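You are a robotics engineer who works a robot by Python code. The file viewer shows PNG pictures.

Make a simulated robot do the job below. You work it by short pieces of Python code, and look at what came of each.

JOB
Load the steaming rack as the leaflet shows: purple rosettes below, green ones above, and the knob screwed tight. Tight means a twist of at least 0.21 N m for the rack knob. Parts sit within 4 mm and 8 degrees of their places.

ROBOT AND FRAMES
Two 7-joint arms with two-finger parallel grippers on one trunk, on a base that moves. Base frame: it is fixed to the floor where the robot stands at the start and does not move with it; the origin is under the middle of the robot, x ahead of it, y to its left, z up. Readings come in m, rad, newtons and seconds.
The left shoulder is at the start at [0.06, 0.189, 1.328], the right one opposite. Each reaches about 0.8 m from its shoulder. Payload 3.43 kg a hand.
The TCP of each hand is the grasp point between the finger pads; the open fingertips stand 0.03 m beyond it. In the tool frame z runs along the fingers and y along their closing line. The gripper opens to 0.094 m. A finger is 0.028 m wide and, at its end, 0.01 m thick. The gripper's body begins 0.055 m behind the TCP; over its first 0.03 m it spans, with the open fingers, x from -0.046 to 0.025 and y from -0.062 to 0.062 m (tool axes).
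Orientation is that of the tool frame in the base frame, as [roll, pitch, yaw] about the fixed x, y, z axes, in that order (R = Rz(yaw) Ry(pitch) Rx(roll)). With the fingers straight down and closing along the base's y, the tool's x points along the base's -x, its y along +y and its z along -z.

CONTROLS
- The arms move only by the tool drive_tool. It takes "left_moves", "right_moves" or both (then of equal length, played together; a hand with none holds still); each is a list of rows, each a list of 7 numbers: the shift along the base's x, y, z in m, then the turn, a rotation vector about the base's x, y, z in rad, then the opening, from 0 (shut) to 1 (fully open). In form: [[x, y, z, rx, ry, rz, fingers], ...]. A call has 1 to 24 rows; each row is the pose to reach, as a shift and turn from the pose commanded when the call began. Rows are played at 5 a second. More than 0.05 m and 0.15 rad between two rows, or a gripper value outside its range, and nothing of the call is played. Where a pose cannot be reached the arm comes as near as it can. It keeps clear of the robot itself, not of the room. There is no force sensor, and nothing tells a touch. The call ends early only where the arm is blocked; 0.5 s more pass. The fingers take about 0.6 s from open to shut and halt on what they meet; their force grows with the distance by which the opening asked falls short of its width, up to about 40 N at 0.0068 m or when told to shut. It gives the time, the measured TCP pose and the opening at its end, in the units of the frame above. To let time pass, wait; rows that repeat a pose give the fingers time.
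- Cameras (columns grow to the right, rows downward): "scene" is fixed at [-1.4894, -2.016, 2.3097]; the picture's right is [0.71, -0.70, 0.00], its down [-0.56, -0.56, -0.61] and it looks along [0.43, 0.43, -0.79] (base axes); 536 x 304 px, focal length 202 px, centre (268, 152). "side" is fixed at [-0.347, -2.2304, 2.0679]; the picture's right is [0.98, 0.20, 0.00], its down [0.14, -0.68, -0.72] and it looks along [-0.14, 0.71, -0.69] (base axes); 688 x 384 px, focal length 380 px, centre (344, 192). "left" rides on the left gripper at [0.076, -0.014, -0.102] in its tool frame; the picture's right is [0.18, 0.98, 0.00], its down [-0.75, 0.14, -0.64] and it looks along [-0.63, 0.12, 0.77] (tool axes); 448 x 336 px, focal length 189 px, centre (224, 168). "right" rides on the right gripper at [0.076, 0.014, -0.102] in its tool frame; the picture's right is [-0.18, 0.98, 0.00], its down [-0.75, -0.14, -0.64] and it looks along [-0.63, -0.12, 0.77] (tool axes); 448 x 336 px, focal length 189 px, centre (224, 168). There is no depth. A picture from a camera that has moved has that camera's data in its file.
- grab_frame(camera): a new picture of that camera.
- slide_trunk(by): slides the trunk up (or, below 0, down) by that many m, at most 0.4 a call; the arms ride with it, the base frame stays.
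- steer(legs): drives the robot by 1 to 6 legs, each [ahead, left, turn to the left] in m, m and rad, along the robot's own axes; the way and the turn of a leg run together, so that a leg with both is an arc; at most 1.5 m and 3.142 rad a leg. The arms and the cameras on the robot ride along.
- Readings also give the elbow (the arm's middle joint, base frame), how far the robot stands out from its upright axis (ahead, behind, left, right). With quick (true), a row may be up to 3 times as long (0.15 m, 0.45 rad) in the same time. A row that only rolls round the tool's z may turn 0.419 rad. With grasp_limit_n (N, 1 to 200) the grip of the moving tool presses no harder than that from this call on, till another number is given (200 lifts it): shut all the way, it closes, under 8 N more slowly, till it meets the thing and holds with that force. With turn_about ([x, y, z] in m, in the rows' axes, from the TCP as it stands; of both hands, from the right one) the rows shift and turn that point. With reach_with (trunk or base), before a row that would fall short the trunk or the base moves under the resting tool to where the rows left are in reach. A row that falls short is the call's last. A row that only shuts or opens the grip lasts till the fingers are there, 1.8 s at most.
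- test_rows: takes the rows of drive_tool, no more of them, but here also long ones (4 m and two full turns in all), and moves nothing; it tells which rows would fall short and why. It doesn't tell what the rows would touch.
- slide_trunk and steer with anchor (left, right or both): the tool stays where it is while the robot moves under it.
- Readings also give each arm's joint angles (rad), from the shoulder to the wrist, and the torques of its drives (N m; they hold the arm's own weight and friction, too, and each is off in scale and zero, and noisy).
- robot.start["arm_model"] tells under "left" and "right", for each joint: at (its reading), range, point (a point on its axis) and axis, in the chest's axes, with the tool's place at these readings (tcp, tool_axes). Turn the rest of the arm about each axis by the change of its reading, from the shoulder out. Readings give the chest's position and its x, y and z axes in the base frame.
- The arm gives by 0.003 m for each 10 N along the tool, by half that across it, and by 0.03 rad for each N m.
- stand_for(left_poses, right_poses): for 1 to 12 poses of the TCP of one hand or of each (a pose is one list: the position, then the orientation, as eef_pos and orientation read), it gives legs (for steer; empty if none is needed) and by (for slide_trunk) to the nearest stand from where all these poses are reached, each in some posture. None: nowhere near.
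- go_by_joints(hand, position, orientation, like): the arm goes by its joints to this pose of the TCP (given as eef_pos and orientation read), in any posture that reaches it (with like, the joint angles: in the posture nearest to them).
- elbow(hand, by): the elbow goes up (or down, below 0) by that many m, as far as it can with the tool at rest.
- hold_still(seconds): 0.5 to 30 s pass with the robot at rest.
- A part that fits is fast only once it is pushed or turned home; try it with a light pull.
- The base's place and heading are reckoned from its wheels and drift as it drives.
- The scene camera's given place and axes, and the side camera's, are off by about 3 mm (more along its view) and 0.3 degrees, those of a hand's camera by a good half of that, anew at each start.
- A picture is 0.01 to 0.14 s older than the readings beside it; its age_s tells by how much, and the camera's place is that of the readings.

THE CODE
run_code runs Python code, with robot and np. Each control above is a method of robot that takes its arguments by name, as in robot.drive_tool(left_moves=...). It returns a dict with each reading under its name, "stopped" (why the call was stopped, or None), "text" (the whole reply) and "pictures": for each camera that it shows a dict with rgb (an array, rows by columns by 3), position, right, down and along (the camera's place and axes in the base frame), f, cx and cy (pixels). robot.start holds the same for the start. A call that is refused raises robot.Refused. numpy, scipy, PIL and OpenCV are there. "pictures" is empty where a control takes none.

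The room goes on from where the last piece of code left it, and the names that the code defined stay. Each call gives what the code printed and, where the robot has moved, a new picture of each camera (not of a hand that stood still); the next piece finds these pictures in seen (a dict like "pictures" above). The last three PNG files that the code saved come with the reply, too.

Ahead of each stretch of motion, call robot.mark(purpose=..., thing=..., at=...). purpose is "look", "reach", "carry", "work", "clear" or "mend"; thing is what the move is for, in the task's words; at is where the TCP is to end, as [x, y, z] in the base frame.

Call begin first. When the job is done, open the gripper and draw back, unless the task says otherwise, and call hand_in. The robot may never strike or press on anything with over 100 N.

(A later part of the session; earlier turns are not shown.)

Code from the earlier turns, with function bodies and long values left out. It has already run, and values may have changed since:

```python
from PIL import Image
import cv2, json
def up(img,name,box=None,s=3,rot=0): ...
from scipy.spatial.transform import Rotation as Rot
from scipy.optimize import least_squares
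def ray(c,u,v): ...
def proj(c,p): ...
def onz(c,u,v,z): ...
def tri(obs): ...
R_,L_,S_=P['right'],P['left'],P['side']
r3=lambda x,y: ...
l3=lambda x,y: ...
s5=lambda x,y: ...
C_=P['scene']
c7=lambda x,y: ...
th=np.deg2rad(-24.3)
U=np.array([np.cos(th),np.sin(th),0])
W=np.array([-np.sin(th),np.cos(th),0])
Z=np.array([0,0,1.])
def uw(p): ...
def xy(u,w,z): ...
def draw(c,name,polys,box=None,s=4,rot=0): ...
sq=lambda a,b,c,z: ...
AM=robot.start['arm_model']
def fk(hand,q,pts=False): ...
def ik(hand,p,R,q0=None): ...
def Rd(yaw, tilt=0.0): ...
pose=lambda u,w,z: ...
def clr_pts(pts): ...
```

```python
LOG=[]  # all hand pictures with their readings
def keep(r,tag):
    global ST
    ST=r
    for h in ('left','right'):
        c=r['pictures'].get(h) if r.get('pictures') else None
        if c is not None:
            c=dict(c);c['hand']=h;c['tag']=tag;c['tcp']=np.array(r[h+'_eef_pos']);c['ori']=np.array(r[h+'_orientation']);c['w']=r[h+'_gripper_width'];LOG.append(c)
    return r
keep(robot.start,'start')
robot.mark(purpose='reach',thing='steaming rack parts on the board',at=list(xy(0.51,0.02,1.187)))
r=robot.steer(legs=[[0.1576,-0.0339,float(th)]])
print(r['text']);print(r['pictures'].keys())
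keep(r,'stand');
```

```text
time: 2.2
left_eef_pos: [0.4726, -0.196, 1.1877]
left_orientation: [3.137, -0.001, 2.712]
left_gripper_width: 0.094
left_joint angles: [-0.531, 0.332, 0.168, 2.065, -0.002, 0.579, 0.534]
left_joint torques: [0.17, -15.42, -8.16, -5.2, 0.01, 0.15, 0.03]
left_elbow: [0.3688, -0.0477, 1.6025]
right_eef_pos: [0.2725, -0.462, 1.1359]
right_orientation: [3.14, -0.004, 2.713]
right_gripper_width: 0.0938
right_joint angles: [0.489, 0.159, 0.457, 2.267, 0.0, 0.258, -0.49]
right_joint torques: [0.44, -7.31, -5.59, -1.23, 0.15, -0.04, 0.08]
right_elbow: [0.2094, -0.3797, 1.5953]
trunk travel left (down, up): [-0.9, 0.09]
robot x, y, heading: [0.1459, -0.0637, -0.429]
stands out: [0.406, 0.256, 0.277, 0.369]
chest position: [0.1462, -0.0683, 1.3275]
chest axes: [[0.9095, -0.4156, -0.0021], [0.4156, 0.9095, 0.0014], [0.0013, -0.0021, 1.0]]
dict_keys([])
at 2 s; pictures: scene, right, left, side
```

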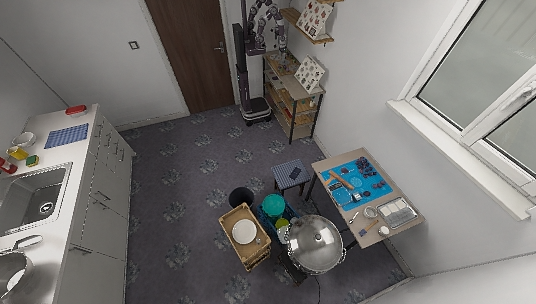

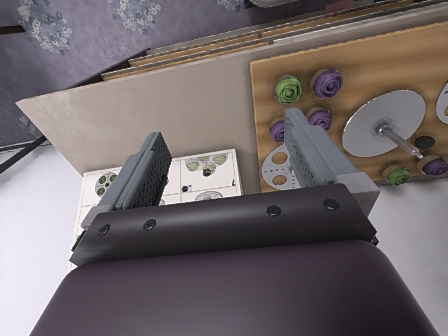

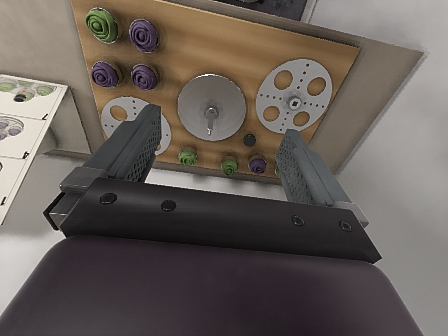

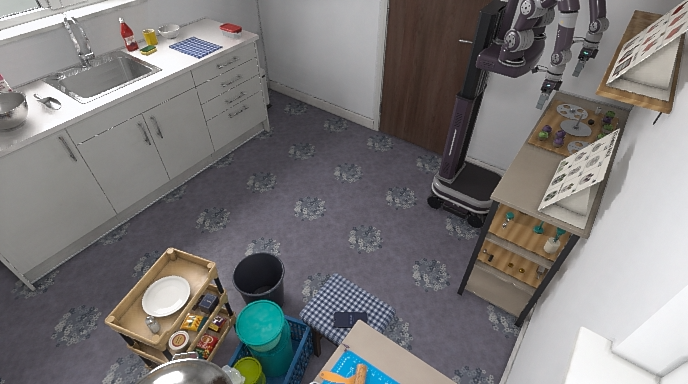

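```python
def snap(h,tag):
    r=robot.grab_frame(camera=h)
    c=dict(r['pictures'][h]);c['hand']=h;c['tag']=tag
    src=r if (h+'_eef_pos') in r else ST
    c['tcp']=np.array(src[h+'_eef_pos']);c['ori']=np.array(src[h+'_orientation']);c['w']=src[h+'_gripper_width'];LOG.append(c)
    return c,r
L1,r=snap('left','stand');print(r.keys());print(r['text'])
R1,r=snap('right','stand')
for c in (L1,R1,seen['left']): print({a:b for a,b in c.items() if a!='rgb'})
up(L1['rgb'],'a.png',box=(40,0,370,190),s=4,rot=180)
up(R1['rgb'],'b.png',box=(240,40,448,200),s=6,rot=180)
up(L1['rgb'],'c.png',box=(0,70,80,230),s=7,rot=180)
```

```text
dict_keys(['stopped', 'text', 'taken', 'pictures'])
taken
{'position': array([ 0.3969, -0.1766,  1.289 ]), 'right': array([0.2406, 0.9707, 0.0043]), 'down': array([ 0.7445, -0.1874,  0.6407]), 'along': array([ 0.6227, -0.151 , -0.7678]), 'f': 189.4, 'cx': 224.0, 'cy': 168.0, 'age_s': 0.036, 'hand': 'left', 'tag': 'stand', 'tcp': array([ 0.4726, -0.196 ,  1.1877]), 'ori': array([ 3.137, -0.001,  2.712]), 'w': 0.094}
{'position': array([ 0.2082, -0.4178,  1.2381]), 'right': array([0.576 , 0.8174, 0.0022]), 'down': array([ 0.6281, -0.4443,  0.6387]), 'along': array([ 0.5231, -0.3666, -0.7694]), 'f': 189.4, 'cx': 224.0, 'cy': 168.0, 'age_s': 0.036, 'hand': 'right', 'tag': 'stand', 'tcp': array([ 0.2725, -0.462 ,  1.1359]), 'ori': array([ 3.14 , -0.004,  2.713]), 'w': 0.0938}
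{'position': array([ 0.3969, -0.1766,  1.289 ]), 'right': array([0.2406, 0.9707, 0.0043]), 'down': array([ 0.7445, -0.1874,  0.6407]), 'along': array([ 0.6227, -0.151 , -0.7678]), 'f': 189.4, 'cx': 224.0, 'cy': 168.0, 'age_s': 0.036}
at 2 s; pictures: a.png, b.png, c.png
```

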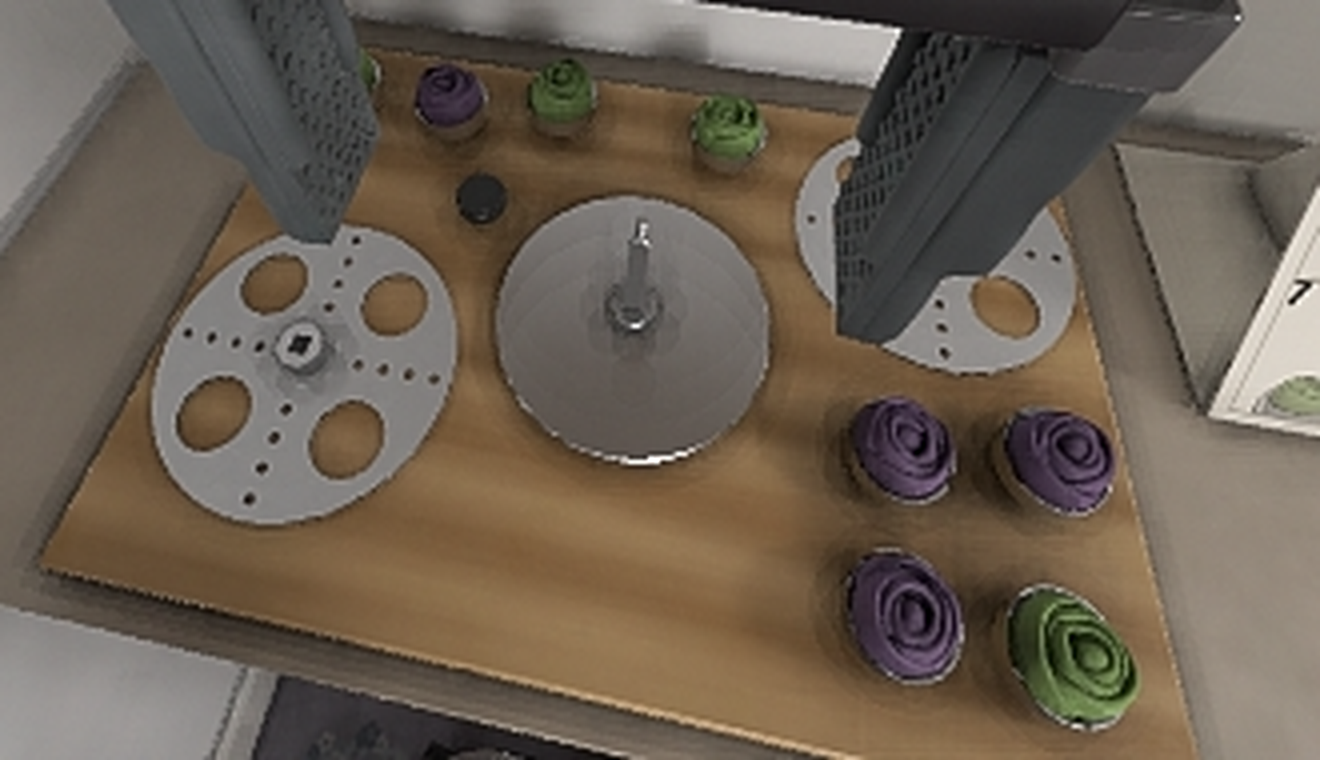

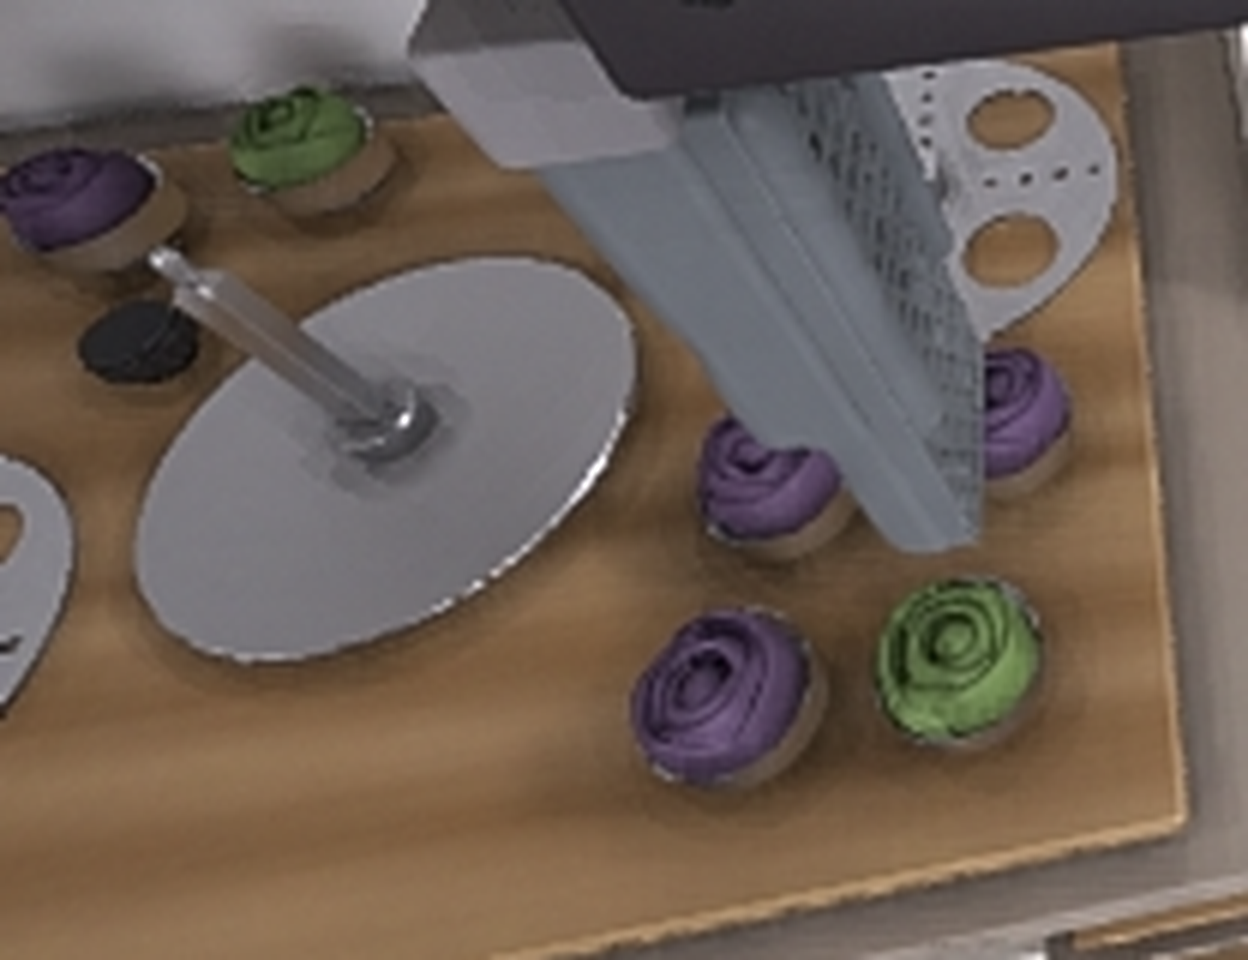

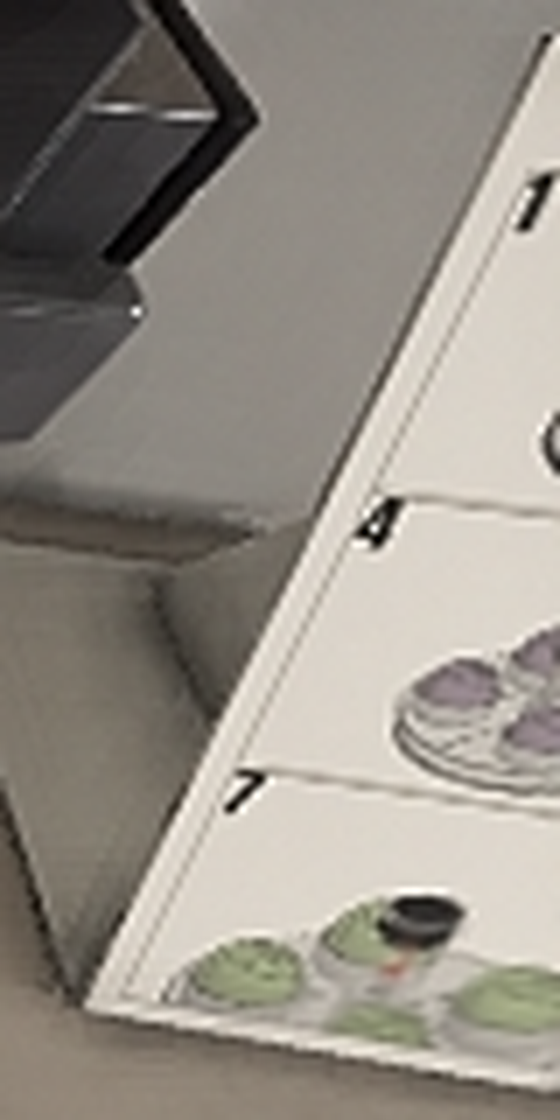

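```python
robot.mark(purpose='reach',thing='steaming rack parts on the board',at=list(xy(0.51,0.02,1.037)))
r=robot.slide_trunk(by=-0.15);print(r['text']);keep(r,'low')
L2,_=snap('left','low');R2,_=snap('right','low')
up(L2['rgb'],'a.png',box=(0,0,448,260),s=3.3,rot=180)
up(R2['rgb'],'b.png',box=(0,0,448,260),s=3.3,rot=180)
```

```text
time: 4.5
left_eef_pos: [0.4712, -0.1954, 1.0377]
left_orientation: [3.139, 0.0, 2.712]
left_gripper_width: 0.094
left_joint angles: [-0.531, 0.33, 0.166, 2.065, -0.003, 0.581, 0.532]
left_joint torques: [0.14, -14.3, -8.02, -5.29, 0.02, 0.01, 0.04]
left_elbow: [0.3681, -0.0479, 1.4507]
right_eef_pos: [0.2718, -0.4598, 0.9849]
right_orientation: [3.14, -0.002, 2.713]
right_gripper_width: 0.0938
right_joint angles: [0.487, 0.154, 0.461, 2.267, 0.0, 0.262, -0.489]
right_joint torques: [0.34, -6.41, -5.54, -1.79, 0.18, -0.13, 0.06]
right_elbow: [0.208, -0.3773, 1.4462]
trunk travel left (down, up): [-0.75, 0.24]
robot x, y, heading: [0.1458, -0.0636, -0.429]
stands out: [0.404, 0.256, 0.278, 0.367]
chest position: [0.1459, -0.068, 1.1768]
chest axes: [[0.9096, -0.4156, -0.0008], [0.4156, 0.9096, 0.0007], [0.0005, -0.001, 1.0]]
at 5 s; pictures: scene, right, left, side, a.png, b.png
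```

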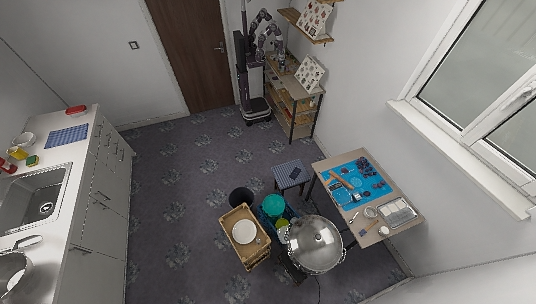

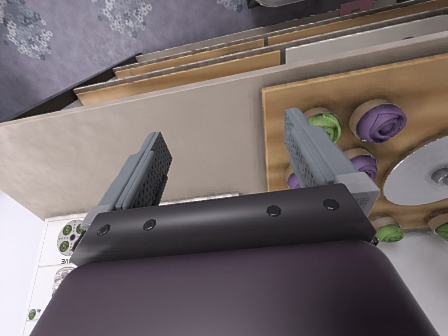

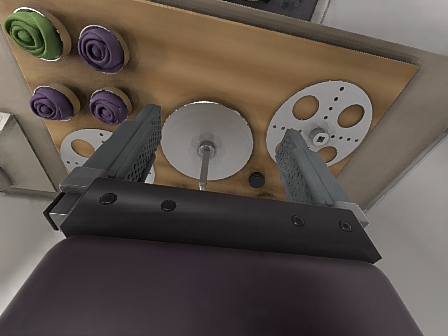

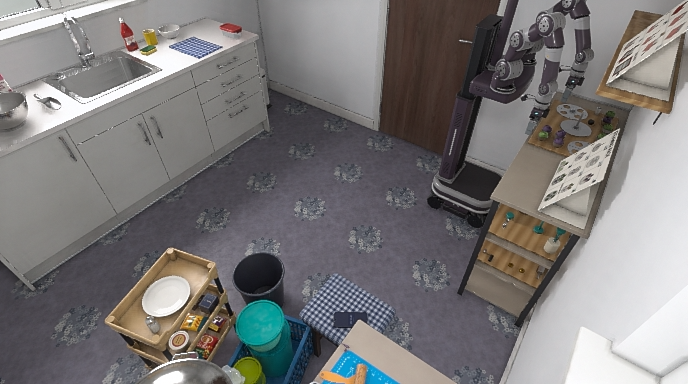

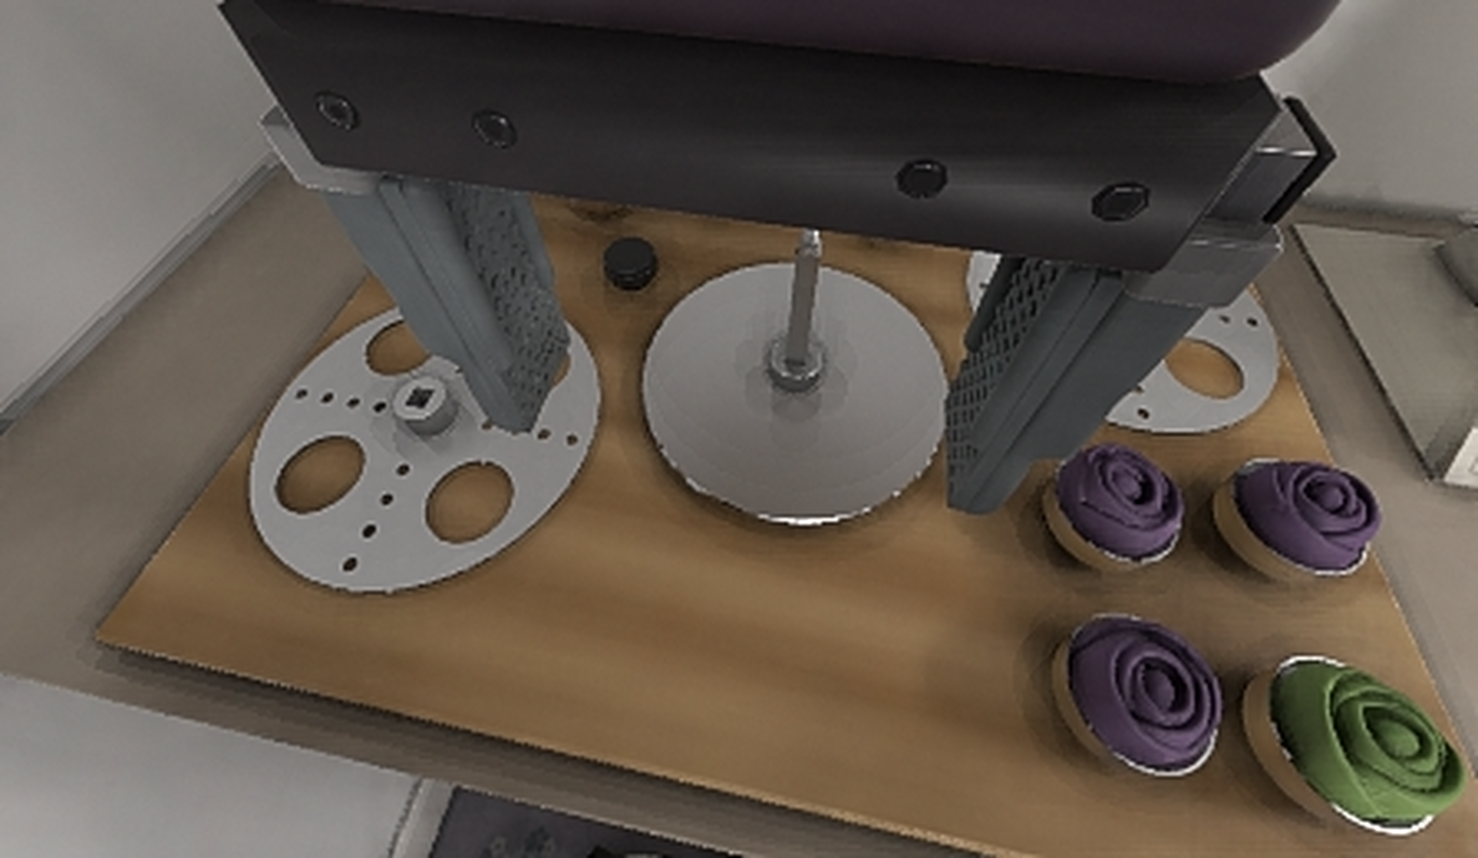

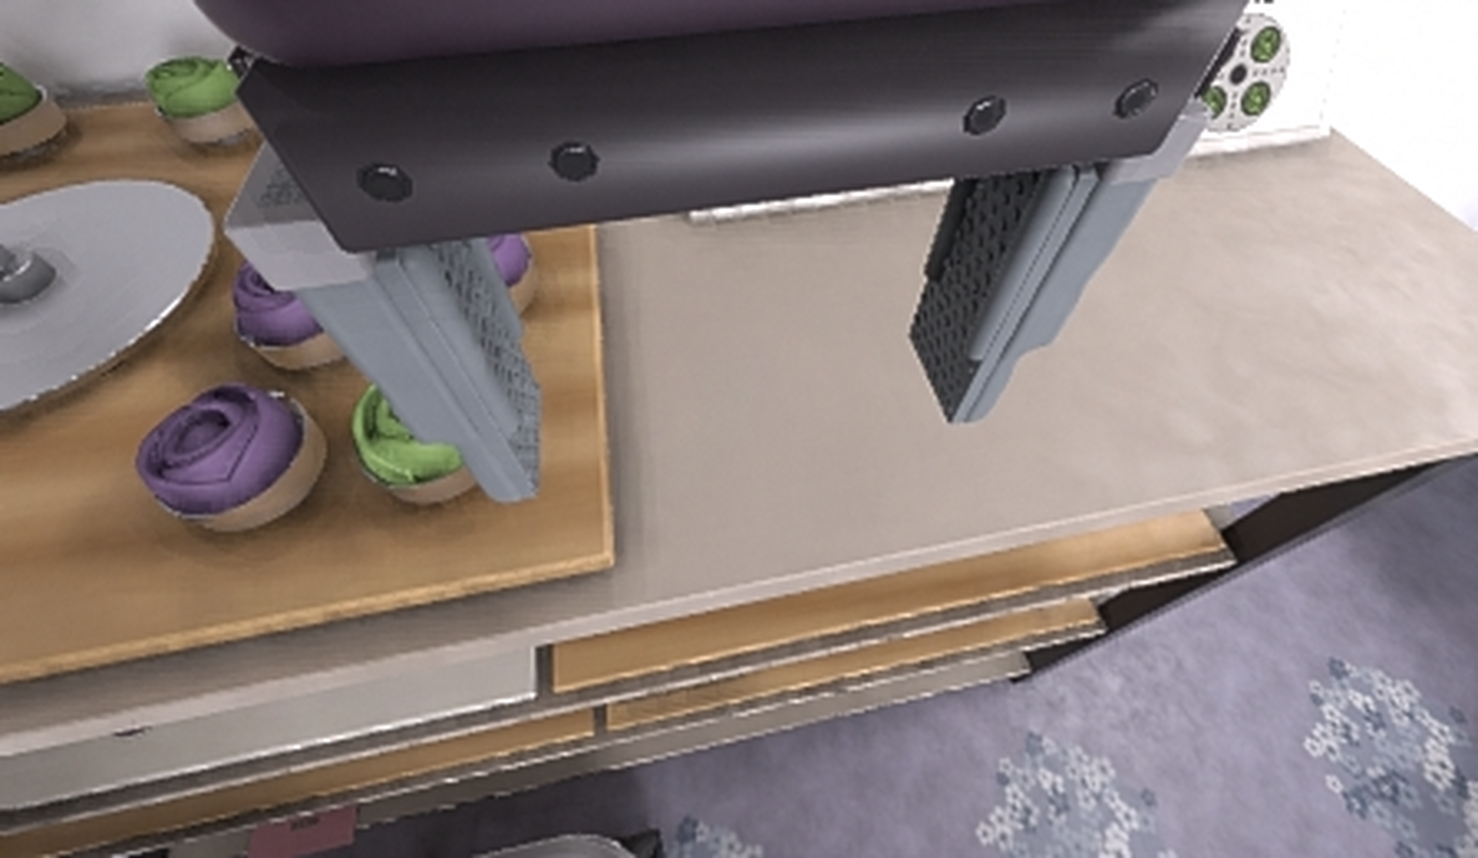

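```python
def Rtool(o): return Rot.from_euler('xyz',o).as_matrix()
def camR(c):
    M=np.array([c['right'],c['down'],c['along']]).T
    u,s,vt=np.linalg.svd(M);return u@vt
for c in LOG:
    Rt=Rtool(c['ori'])
    print(c['hand'],c['tag'],Rt.T@(c['position']-c['tcp']),np.rad2deg(Rot.from_matrix(Rt.T@camR(c)).as_euler('xyz')))
def stack(h,n=8):
    return np.mean([robot.grab_frame(camera=h)['pictures'][h]['rgb'].astype(float) for i in range(n)],0)
a=stack('left');print(np.abs(a-L2['rgb']).mean())
L2['rgb']=a.round().astype(np.uint8)
up(a,'a.png',box=(180,125,235,200),s=14,rot=180)
up(a,'b.png',box=(260,70,380,180),s=9,rot=180)
up(R1['rgb'],'c.png',box=(365,110,435,170),s=14,rot=180)
```

```text
left start [ 0.0773 -0.0128 -0.1023] [-39.945    0.0211  79.3123]
right start [ 0.0757  0.0143 -0.1035] [-40.0439   0.0465 100.6018]
left stand [ 0.077  -0.0134 -0.1013] [-39.8535  -0.0236  79.3085]
right stand [ 0.0773  0.0136 -0.1019] [-39.9414   0.0772 100.6146]
left low [ 0.0776 -0.0128 -0.102 ] [-39.9457  -0.0641  79.3015]
right low [ 0.0765  0.014  -0.104 ] [-39.9326   0.0837 100.5055]
3.307088769752693
at 5 s; pictures: a.png, b.png, c.png
```

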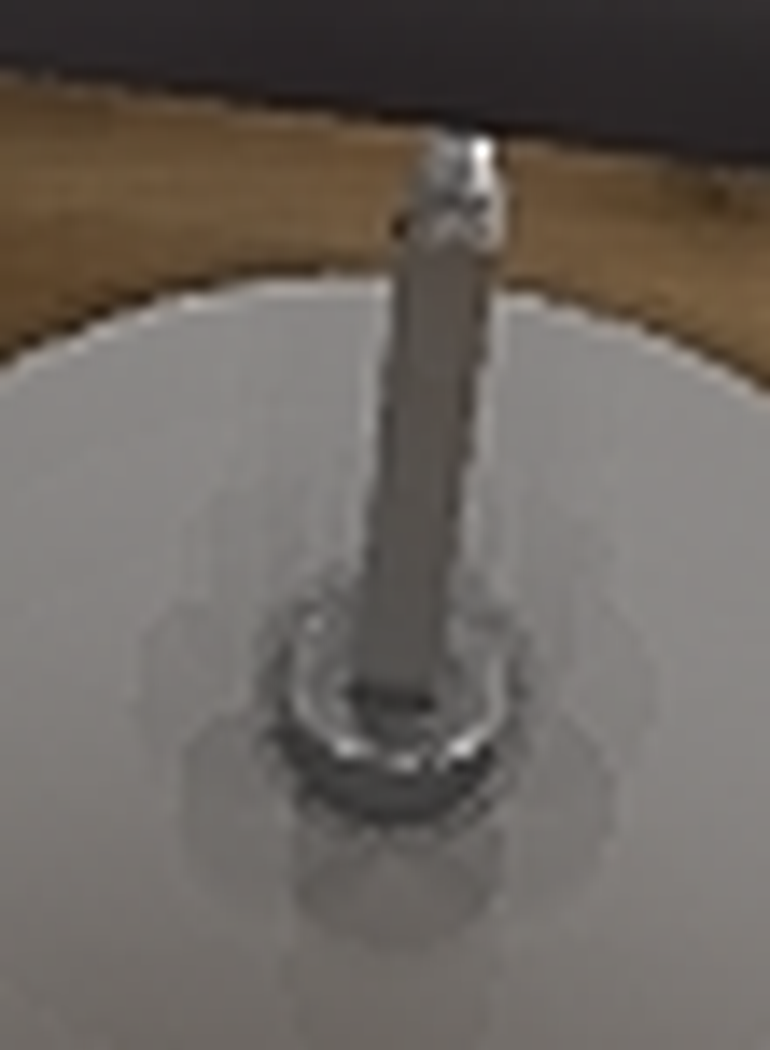

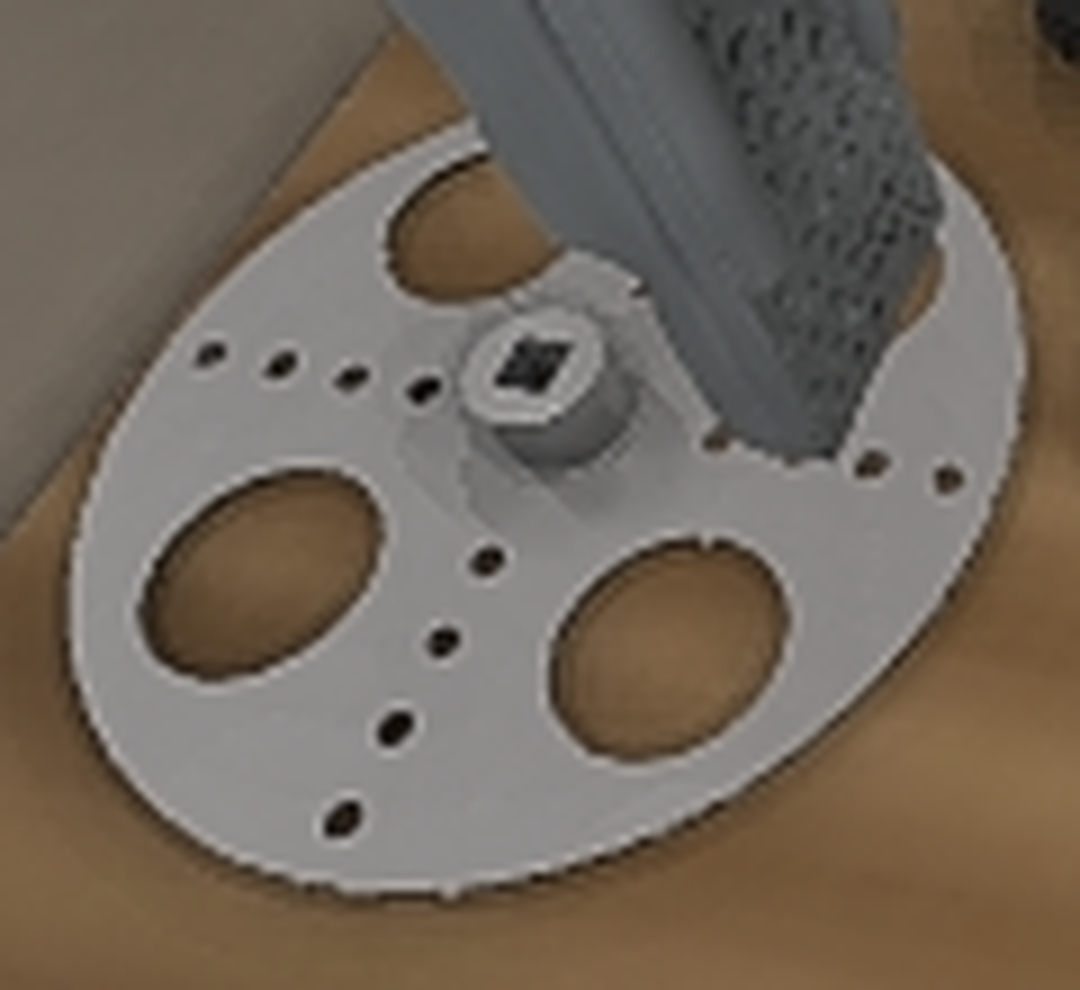

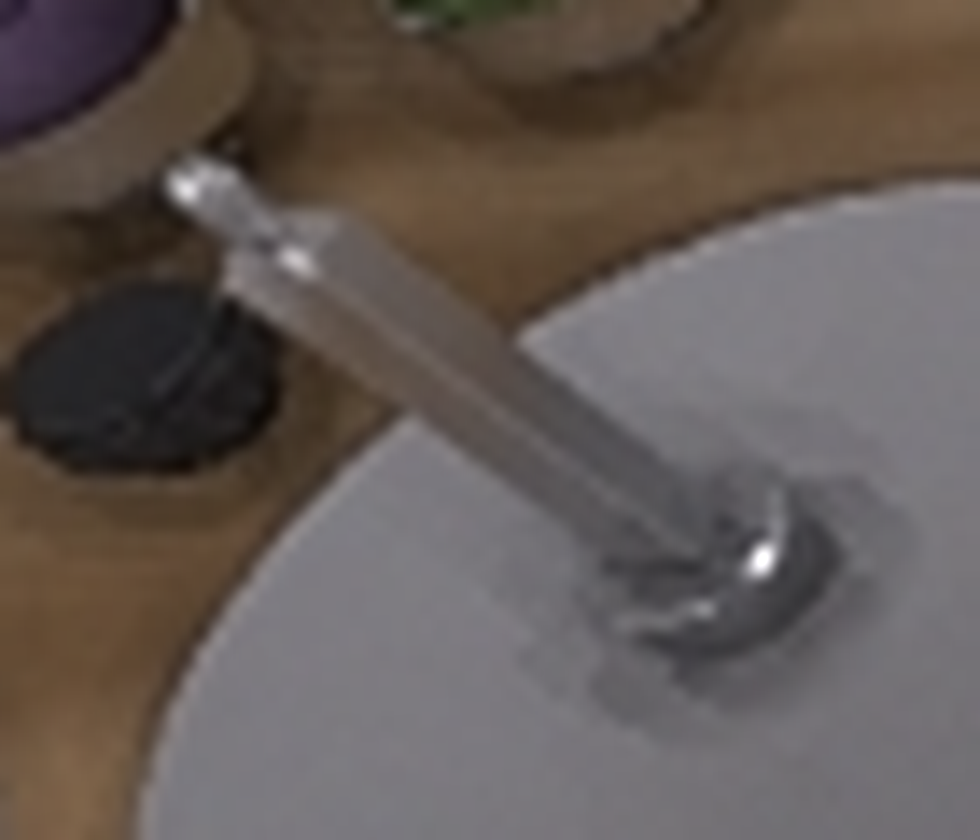

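```python
R2['rgb']=stack('right').round().astype(np.uint8)
for c in LOG: print(c['hand'],c['tag'],uw(c['position']),uw(c['tcp']))
MN={}
for h,sg in (('left',-1),('right',1)):
    MN[h]=(np.array([0.076,0.014*sg,-0.102]),Rot.from_euler('xyz',[-39.95,0,90+sg*10.6],degrees=True).as_matrix())
def toolcam(c,M=None):
    p,R=M or MN[c['hand']]
    d=dict(c);d['position']=p;d['right'],d['down'],d['along']=R.T;return d
def fing(w):
    out=[]
    for s in (-1,1):
        out.append(np.array([[.014,s*w/2,-0.04],[.014,s*w/2,.03],[-.014,s*w/2,.03],[-.014,s*w/2,-0.04]]))
    return out
draw(toolcam(L2),'a.png',fing(.094)+[[0,0,0]],box=(80,85,370,245),s=5.5)
draw(toolcam(R2),'b.png',fing(.094)+[[0,0,0]],box=(80,85,370,245),s=5.5)
```

```text
left start [0.247  0.117  1.2895] [0.3123 0.1605 1.1873]
right start [ 0.305  -0.1822  1.2386] [ 0.3797 -0.1641  1.1349]
left stand [0.4344 0.0024 1.289 ] [0.5114 0.0158 1.1877]
right stand [ 0.3617 -0.2951  1.2381] [ 0.4385 -0.3089  1.1359]
left low [0.4322 0.0032 1.1397] [0.5099 0.0158 1.0377]
right low [ 0.3607 -0.293   1.0891] [ 0.4369 -0.3072  0.9849]
at 5 s; pictures: a.png, b.png
```

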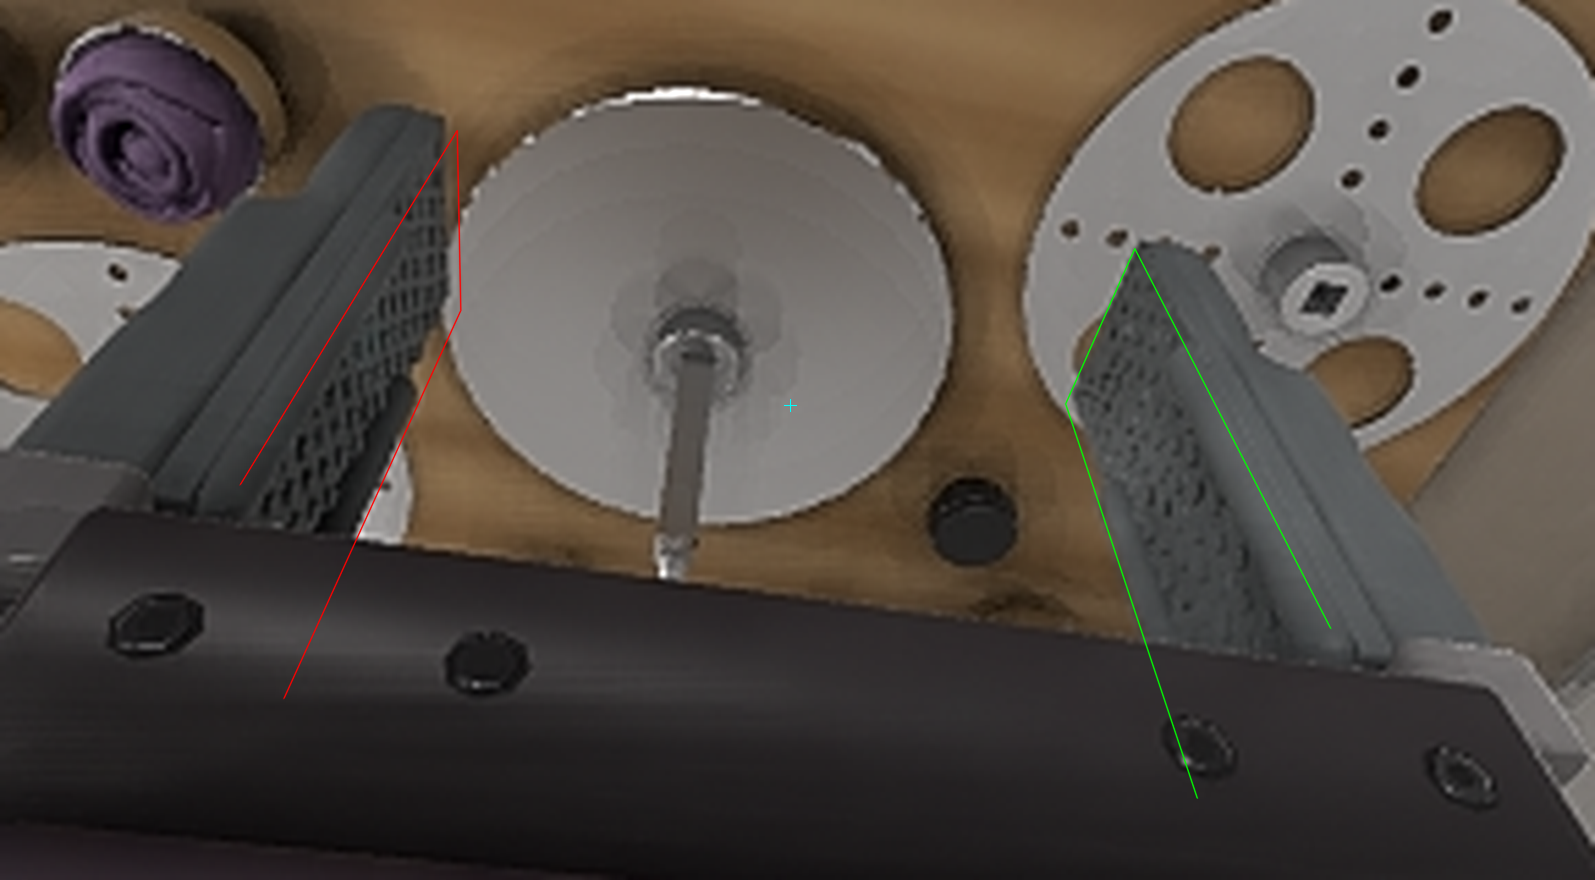

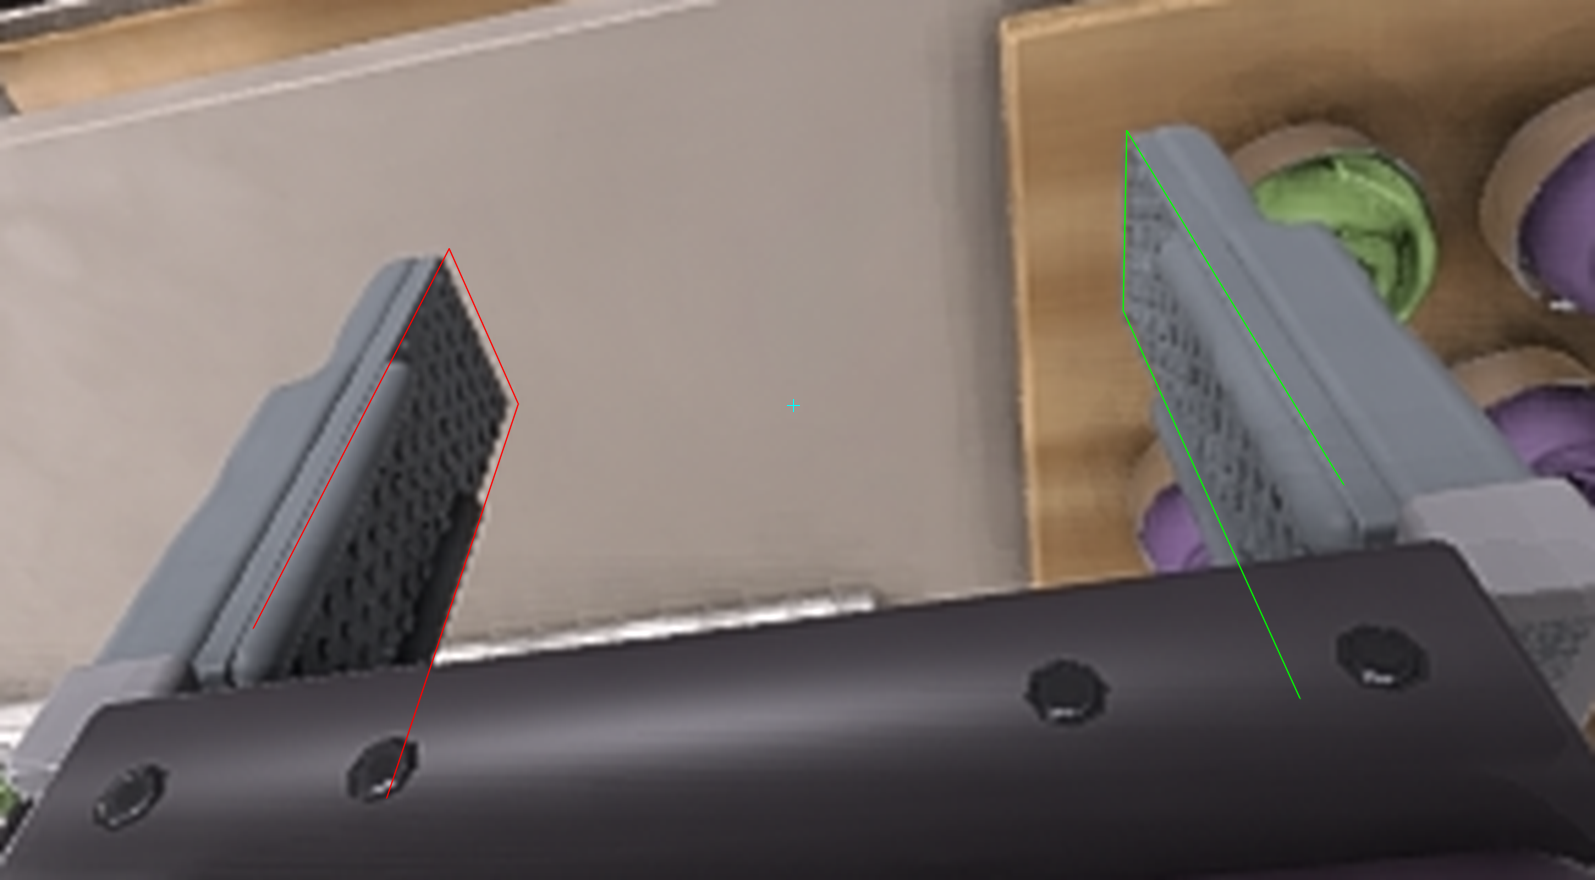

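```python
from PIL import ImageDraw
def tiles(items,name,half=10,s=16,cols=4,gain=1.0):
    n=len(items);rows=(n+cols-1)//cols;T=2*half*s
    out=Image.new('RGB',(cols*T,rows*T))
    for i,(c,u,v) in enumerate(items):
        u=int(round(u));v=int(round(v))
        a=np.clip(c['rgb'].astype(float)*gain,0,255).astype(np.uint8)
        im=Image.fromarray(a).crop((u-half,v-half,u+half,v+half)).resize((T,T),Image.BICUBIC)
        d=ImageDraw.Draw(im);d.text((3,3),f'{u},{v}',fill=(255,255,0))
        for k in range(-half,half+1,2):
            for l in range(-half,half+1,2): d.point([((half+k)*s,(half+l)*s)],fill=(255,0,0))
        d.line([(T/2-5,T/2),(T/2+5,T/2)],fill=(255,0,0));d.line([(T/2,T/2-5),(T/2,T/2+5)],fill=(255,0,0))
        out.paste(im,((i%cols)*T,(i//cols)*T))
    out.save(name)
z=lambda x,y:(80+x/5.5,85+y/5.5)
fl=[z(445,118),z(448,293),z(1137,247),z(1072,403),z(156,625),z(486,663),z(1200,746),z(1462,775),z(93,508),z(1492,688)]
fr=[z(443,258),z(508,405),z(1130,135),z(1122,308),z(130,797),z(382,769),z(1067,691),z(1382,657),z(103,710),z(1450,542)]
tiles([(L2,*p) for p in fl],'a.png',gain=1.8);tiles([(R2,*p) for p in fr],'b.png',gain=1.3)
print(np.round(fl,1).tolist());print(np.round(fr,1).tolist())
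```

```text
[[160.9, 106.5], [161.5, 138.3], [286.7, 129.9], [274.9, 158.3], [108.4, 198.6], [168.4, 205.5], [298.2, 220.6], [345.8, 225.9], [96.9, 177.4], [351.3, 210.1]]
[[160.5, 131.9], [172.4, 158.6], [285.5, 109.5], [284.0, 141.0], [103.6, 229.9], [149.5, 224.8], [274.0, 210.6], [331.3, 204.5], [98.7, 214.1], [343.6, 183.5]]
at 5 s; pictures: a.png, b.png
```

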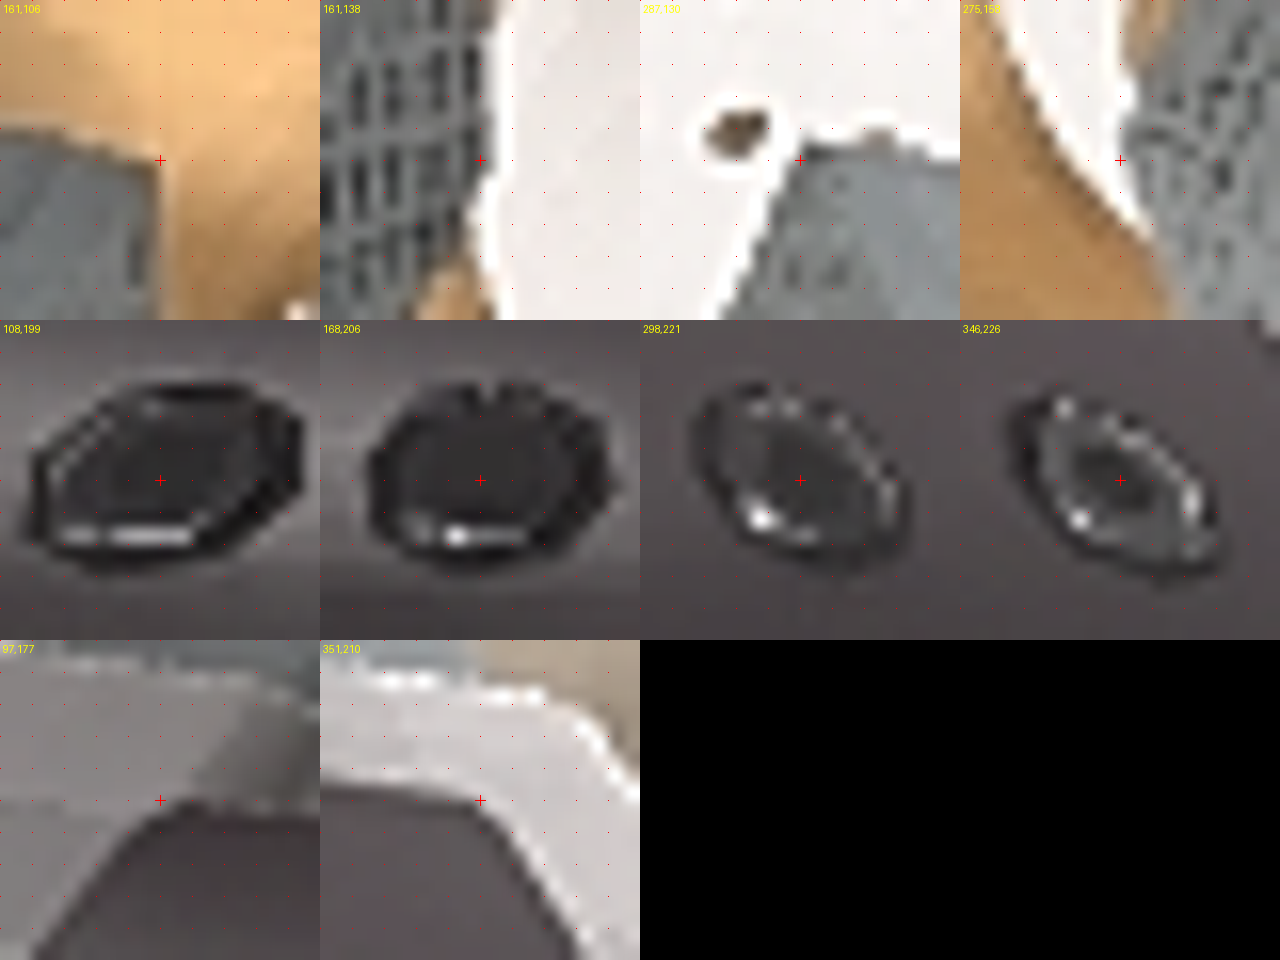

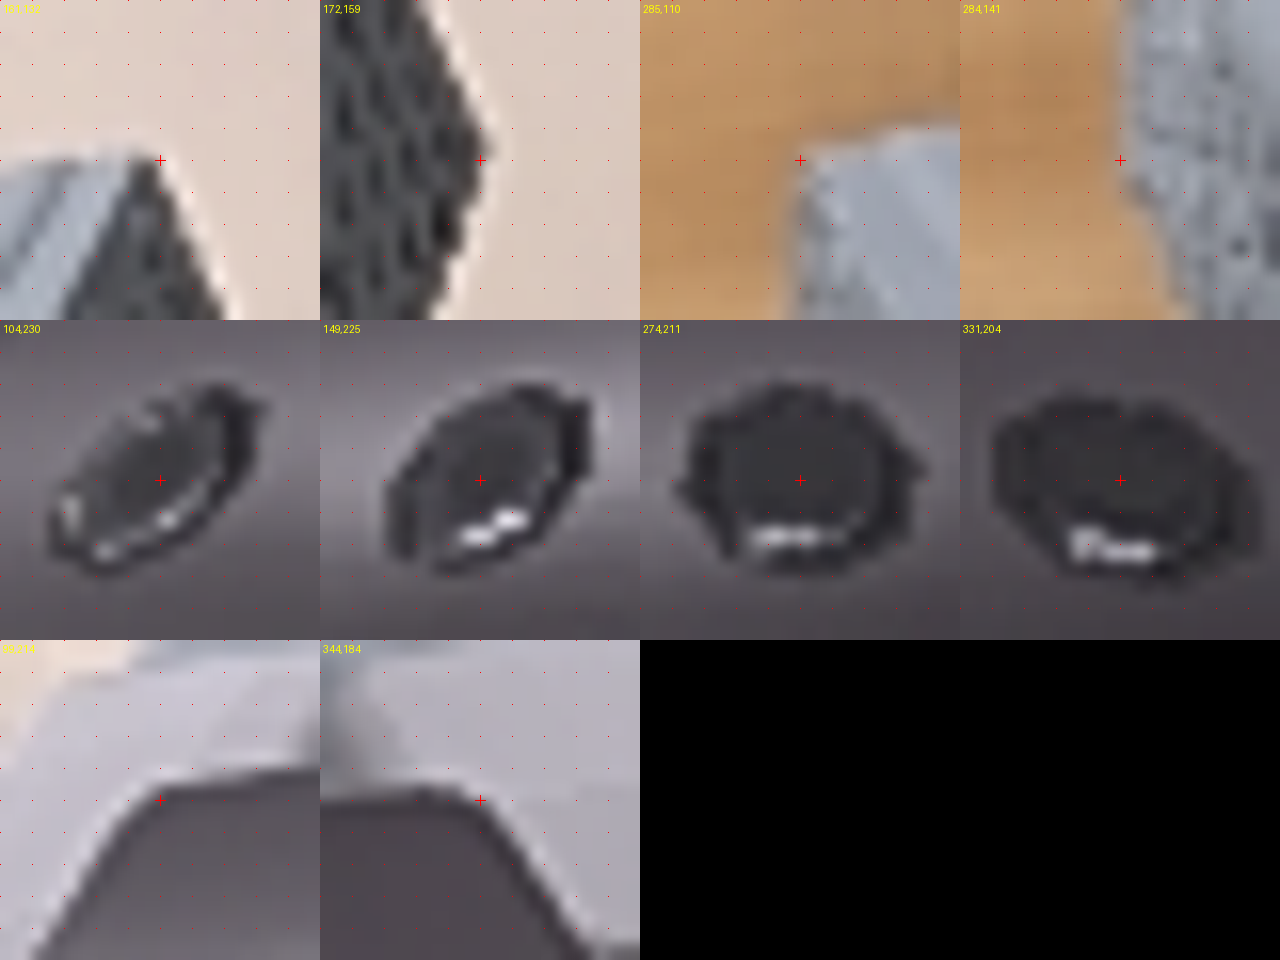

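```python
fl=np.array([[160.9,106.2],[161.7,138.6],[287.1,129.1],[274.9,158.0],[108.4,198.8],[168.4,205.6],[298.0,220.8],[345.7,226.1],[97.4,177.0],[351.2,209.9]])
fr=np.array([[160.7,131.6],[172.6,158.5],[285.8,109.3],[283.9,141.4],[103.7,229.9],[149.5,224.8],[274.0,210.8],[331.3,204.6],[98.8,213.2],[343.6,183.3]])
def gpts(g,w):
    hw,zt,sx,sz,y1,y2,bx,bz,by,dw=g
    w=w/2+dw
    return np.array([[hw,-w,zt],[-hw,-w,zt],[hw,w,zt],[-hw,w,zt],[sx,-y2,sz],[sx,-y1,sz],[sx,y1,sz],[sx,y2,sz],[bx,-by,bz],[bx,by,bz]])
def mount(h,d): return (MN[h][0]+d[:3],Rot.from_rotvec(d[3:]).as_matrix()@MN[h][1])
def resg(x):
    g=x[12:]
    r=[]
    for h,c,f,d,w in (('left',L2,fl,x[:6],.094),('right',R2,fr,x[6:12],.094)):
        r+=list(((proj(toolcam(c,mount(h,d)),gpts(g,w))-f)/0.25).ravel())
        r+=list(d[:3]/0.0015)+list(d[3:]/0.003)
    r+=[(g[0]-.014)/.001,(g[1]-.03)/.0005,g[9]/.0003]
    return np.array(r)
s=least_squares(resg,np.r_[np.zeros(12),.014,.03,.025,-.06,.02,.04,.025,-.055,.045,0],x_scale=1e-3)
cov=np.linalg.inv(s.jac.T@s.jac)
print(s.x[:6]*1e3,s.x[6:12]*1e3,s.x[12:]*1e3);print(np.sqrt(np.diag(cov))*1e3);print(s.fun.round(1))
DM={'left':s.x[:6].copy(),'right':s.x[6:12].copy()};G0=s.x[12:].copy()
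```

```text
[-2.8695  0.9798  1.104   1.9327  3.2481 -1.5831] [ 0.3149  0.7431  1.0287  2.181  -3.7996  0.4409] [ 13.5789  29.763   24.6567 -63.5375  21.2729  38.7574  23.7196 -54.679   46.4383   0.4044]
[0.4523 0.2588 0.7072 1.2432 2.1535 1.406  0.4632 0.2899 0.7094 1.3246 2.1537 1.5174 0.1023 0.4681 0.5827 0.6988 0.2561 0.4563 0.5093 0.6893 0.4763
 0.2312]
[-0.4  1.  -0.3  2.3  1.  -0.6 -0.4 -3.8  0.6 -1.3  0.5 -0.2  0.6  0.3 -0.1  1.5 -0.7  0.  -1.   0.2 -1.9  0.7  0.7  0.6  1.1 -0.5 -0.8 -1.4  1.3
  0.4 -2.4  1.4  2.4  0.3  0.5 -0.2  0.2 -0.2  0.1  0.5  0.8 -0.2 -0.9  0.4 -0.8 -0.6  0.2  0.5  0.7  0.7 -1.3  0.1 -0.4 -0.5  1.3]
at 5 s; pictures: none, as the robot has not moved
```

```python
from scipy.ndimage import map_coordinates, gaussian_filter1d
A=np.array([U,W,Z])  # base -> shelf frame
def toolpose(c):
    """tool pose in the shelf frame: mean of the camera's reading and the TCP reading"""
    p,R=MN[c['hand']];Rc=camR(c);Rt=Rc@R.T;pt=np.array(c['position'])-Rt@p
    return A@pt,A@Rt
def cam(c,dp=None):
    pt,Rt=toolpose(c)
    if dp is not None: pt=pt+dp[:3];Rt=Rot.from_rotvec(dp[3:]).as_matrix()@Rt
    p,R=mount(c['hand'],DM[c['hand']])
    d=dict(c);d['position']=pt+Rt@p;d['right'],d['down'],d['along']=(Rt@R).T;return d
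def circ(cx,cy,z,r,n=60,a0=0,a1=2*np.pi):
    a=np.linspace(a0,a1,n);return np.c_[cx+r*np.cos(a),cy+r*np.sin(a),np.full(n,z)]
def gmask(c):
    """True where the gripper hides the view"""
    tc=toolcam(c,mount(c['hand'],DM[c['hand']]));m=np.zeros(c['rgb'].shape[:2],np.uint8);w=c['w']/2
    for s in (-1,1):
        pts=np.array([[x,s*(w+y),z] for x in (-.015,.015) for y,z in ((-.002,.031),(.011,.031),(-.003,-.055),(.026,-.055),(.018,.005))])
        cv2.fillConvexPoly(m,cv2.convexHull(np.round(proj(tc,pts)).astype(np.int32)),1)
    pts=np.array([[.025,-.064,-.053],[.025,.064,-.053],[.027,.064,-.075],[.027,-.064,-.075]]);q=proj(tc,pts)
    cv2.fillConvexPoly(m,cv2.convexHull(np.round(np.vstack([q,[[0,336],[448,336]]])).astype(np.int32)),1)
    return cv2.dilate(m,np.ones((3,3),np.uint8))>0
def chan(c,kind):
    a=c['rgb'].astype(float)
    if kind=='b': return a[...,2]
    if kind=='l': return a.mean(-1)
    if kind=='sat': return 255*(a[...,2]+4)/(a[...,0]+4)
def edges(cc,curve,img,mask,sign,rng=3.0,thr=6):
    """curve: closed/open 3D polyline; sign +1: brighter on the left-hand (inner, for ccw-from-above) side"""
    q=proj(cc,curve);t=np.gradient(q,axis=0);t/=np.linalg.norm(t,axis=1)[:,None]+1e-9
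    n=np.c_[t[:,1],-t[:,0]]
    ss=np.arange(-rng,rng+.01,.25);out=[]
    H,Wd=img.shape
    for i in range(len(q)):
        P_=q[i]+ss[:,None]*n[i]
        if P_[:,0].min()<1 or P_[:,1].min()<1 or P_[:,0].max()>Wd-2 or P_[:,1].max()>H-2: continue
        if mask is not None and mask[P_[:,1].astype(int),P_[:,0].astype(int)].any(): continue
        v=np.mean([map_coordinates(img,[P_[:,1]-.5+k*t[i,1],P_[:,0]-.5+k*t[i,0]],order=1) for k in (-.7,0,.7)],0)
        g=gaussian_filter1d(v,2.2,order=1,mode='nearest')*4
        g=np.abs(g) if sign==0 else g*sign
        j=np.argmax(g)
        if j<2 or j>len(ss)-3 or g[j]<thr: continue
        o=0.5*(g[j-1]-g[j+1])/(g[j-1]-2*g[j]+g[j+1])
        out.append((i,*(q[i]+(ss[j]+o*.25)*n[i]),*n[i]))
    return np.array(out).reshape(-1,5)
def tray_curves(cx,cy,z,yaw,R,rh,Rh):
    cs=[(circ(cx,cy,z,R,120),1)]
    for k in range(4):
        a=yaw+np.pi/4+k*np.pi/2;cs.append((circ(cx+Rh*np.cos(a),cy+Rh*np.sin(a),z,rh,32),-1))
    return cs
c1,c2=cam(L1),cam(L2)
a4=lambda x,y:(c1,370-x/4,190-y/4)
b9=lambda x,y:(c2,380-x/9,180-y/9)
for p1,p2 in [((250,498),(343,819)),((262,468),(395,728)),((274,437),(443,641)),((287,409),(488,561)),((188,332),(210,354)),((434,379),(948,479)),((213,413),(262,574)),((346,440),(670,650)),((301,344),(533,365))]:
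    print(tri([a4(*p1),b9(*p2)]))
```

```text
(array([0.4909, 0.1907, 0.8505]), [[0.0, -0.0], [-0.1, 0.1]])
(array([0.5058, 0.1911, 0.8499]), [[-0.1, 0.1], [0.2, -0.2]])
(array([0.5217, 0.1922, 0.8484]), [[-0.1, 0.1], [0.2, -0.1]])
(array([0.5361, 0.1903, 0.8513]), [[-0.1, 0.1], [0.1, -0.1]])
(array([0.567 , 0.268 , 0.8493]), [[0.0, -0.0], [-0.0, 0.0]])
(array([0.5667, 0.1151, 0.8508]), [[-0.1, 0.1], [0.2, -0.1]])
(array([0.5275, 0.2315, 0.8478]), [[-0.1, 0.1], [0.1, -0.1]])
(array([0.528 , 0.1535, 0.8461]), [[-0.2, 0.2], [0.3, -0.2]])
(array([0.5657, 0.1892, 0.8709]), [[-0.0, 0.0], [0.0, -0.0]])
at 5 s; pictures: none, as the robot has not moved
```

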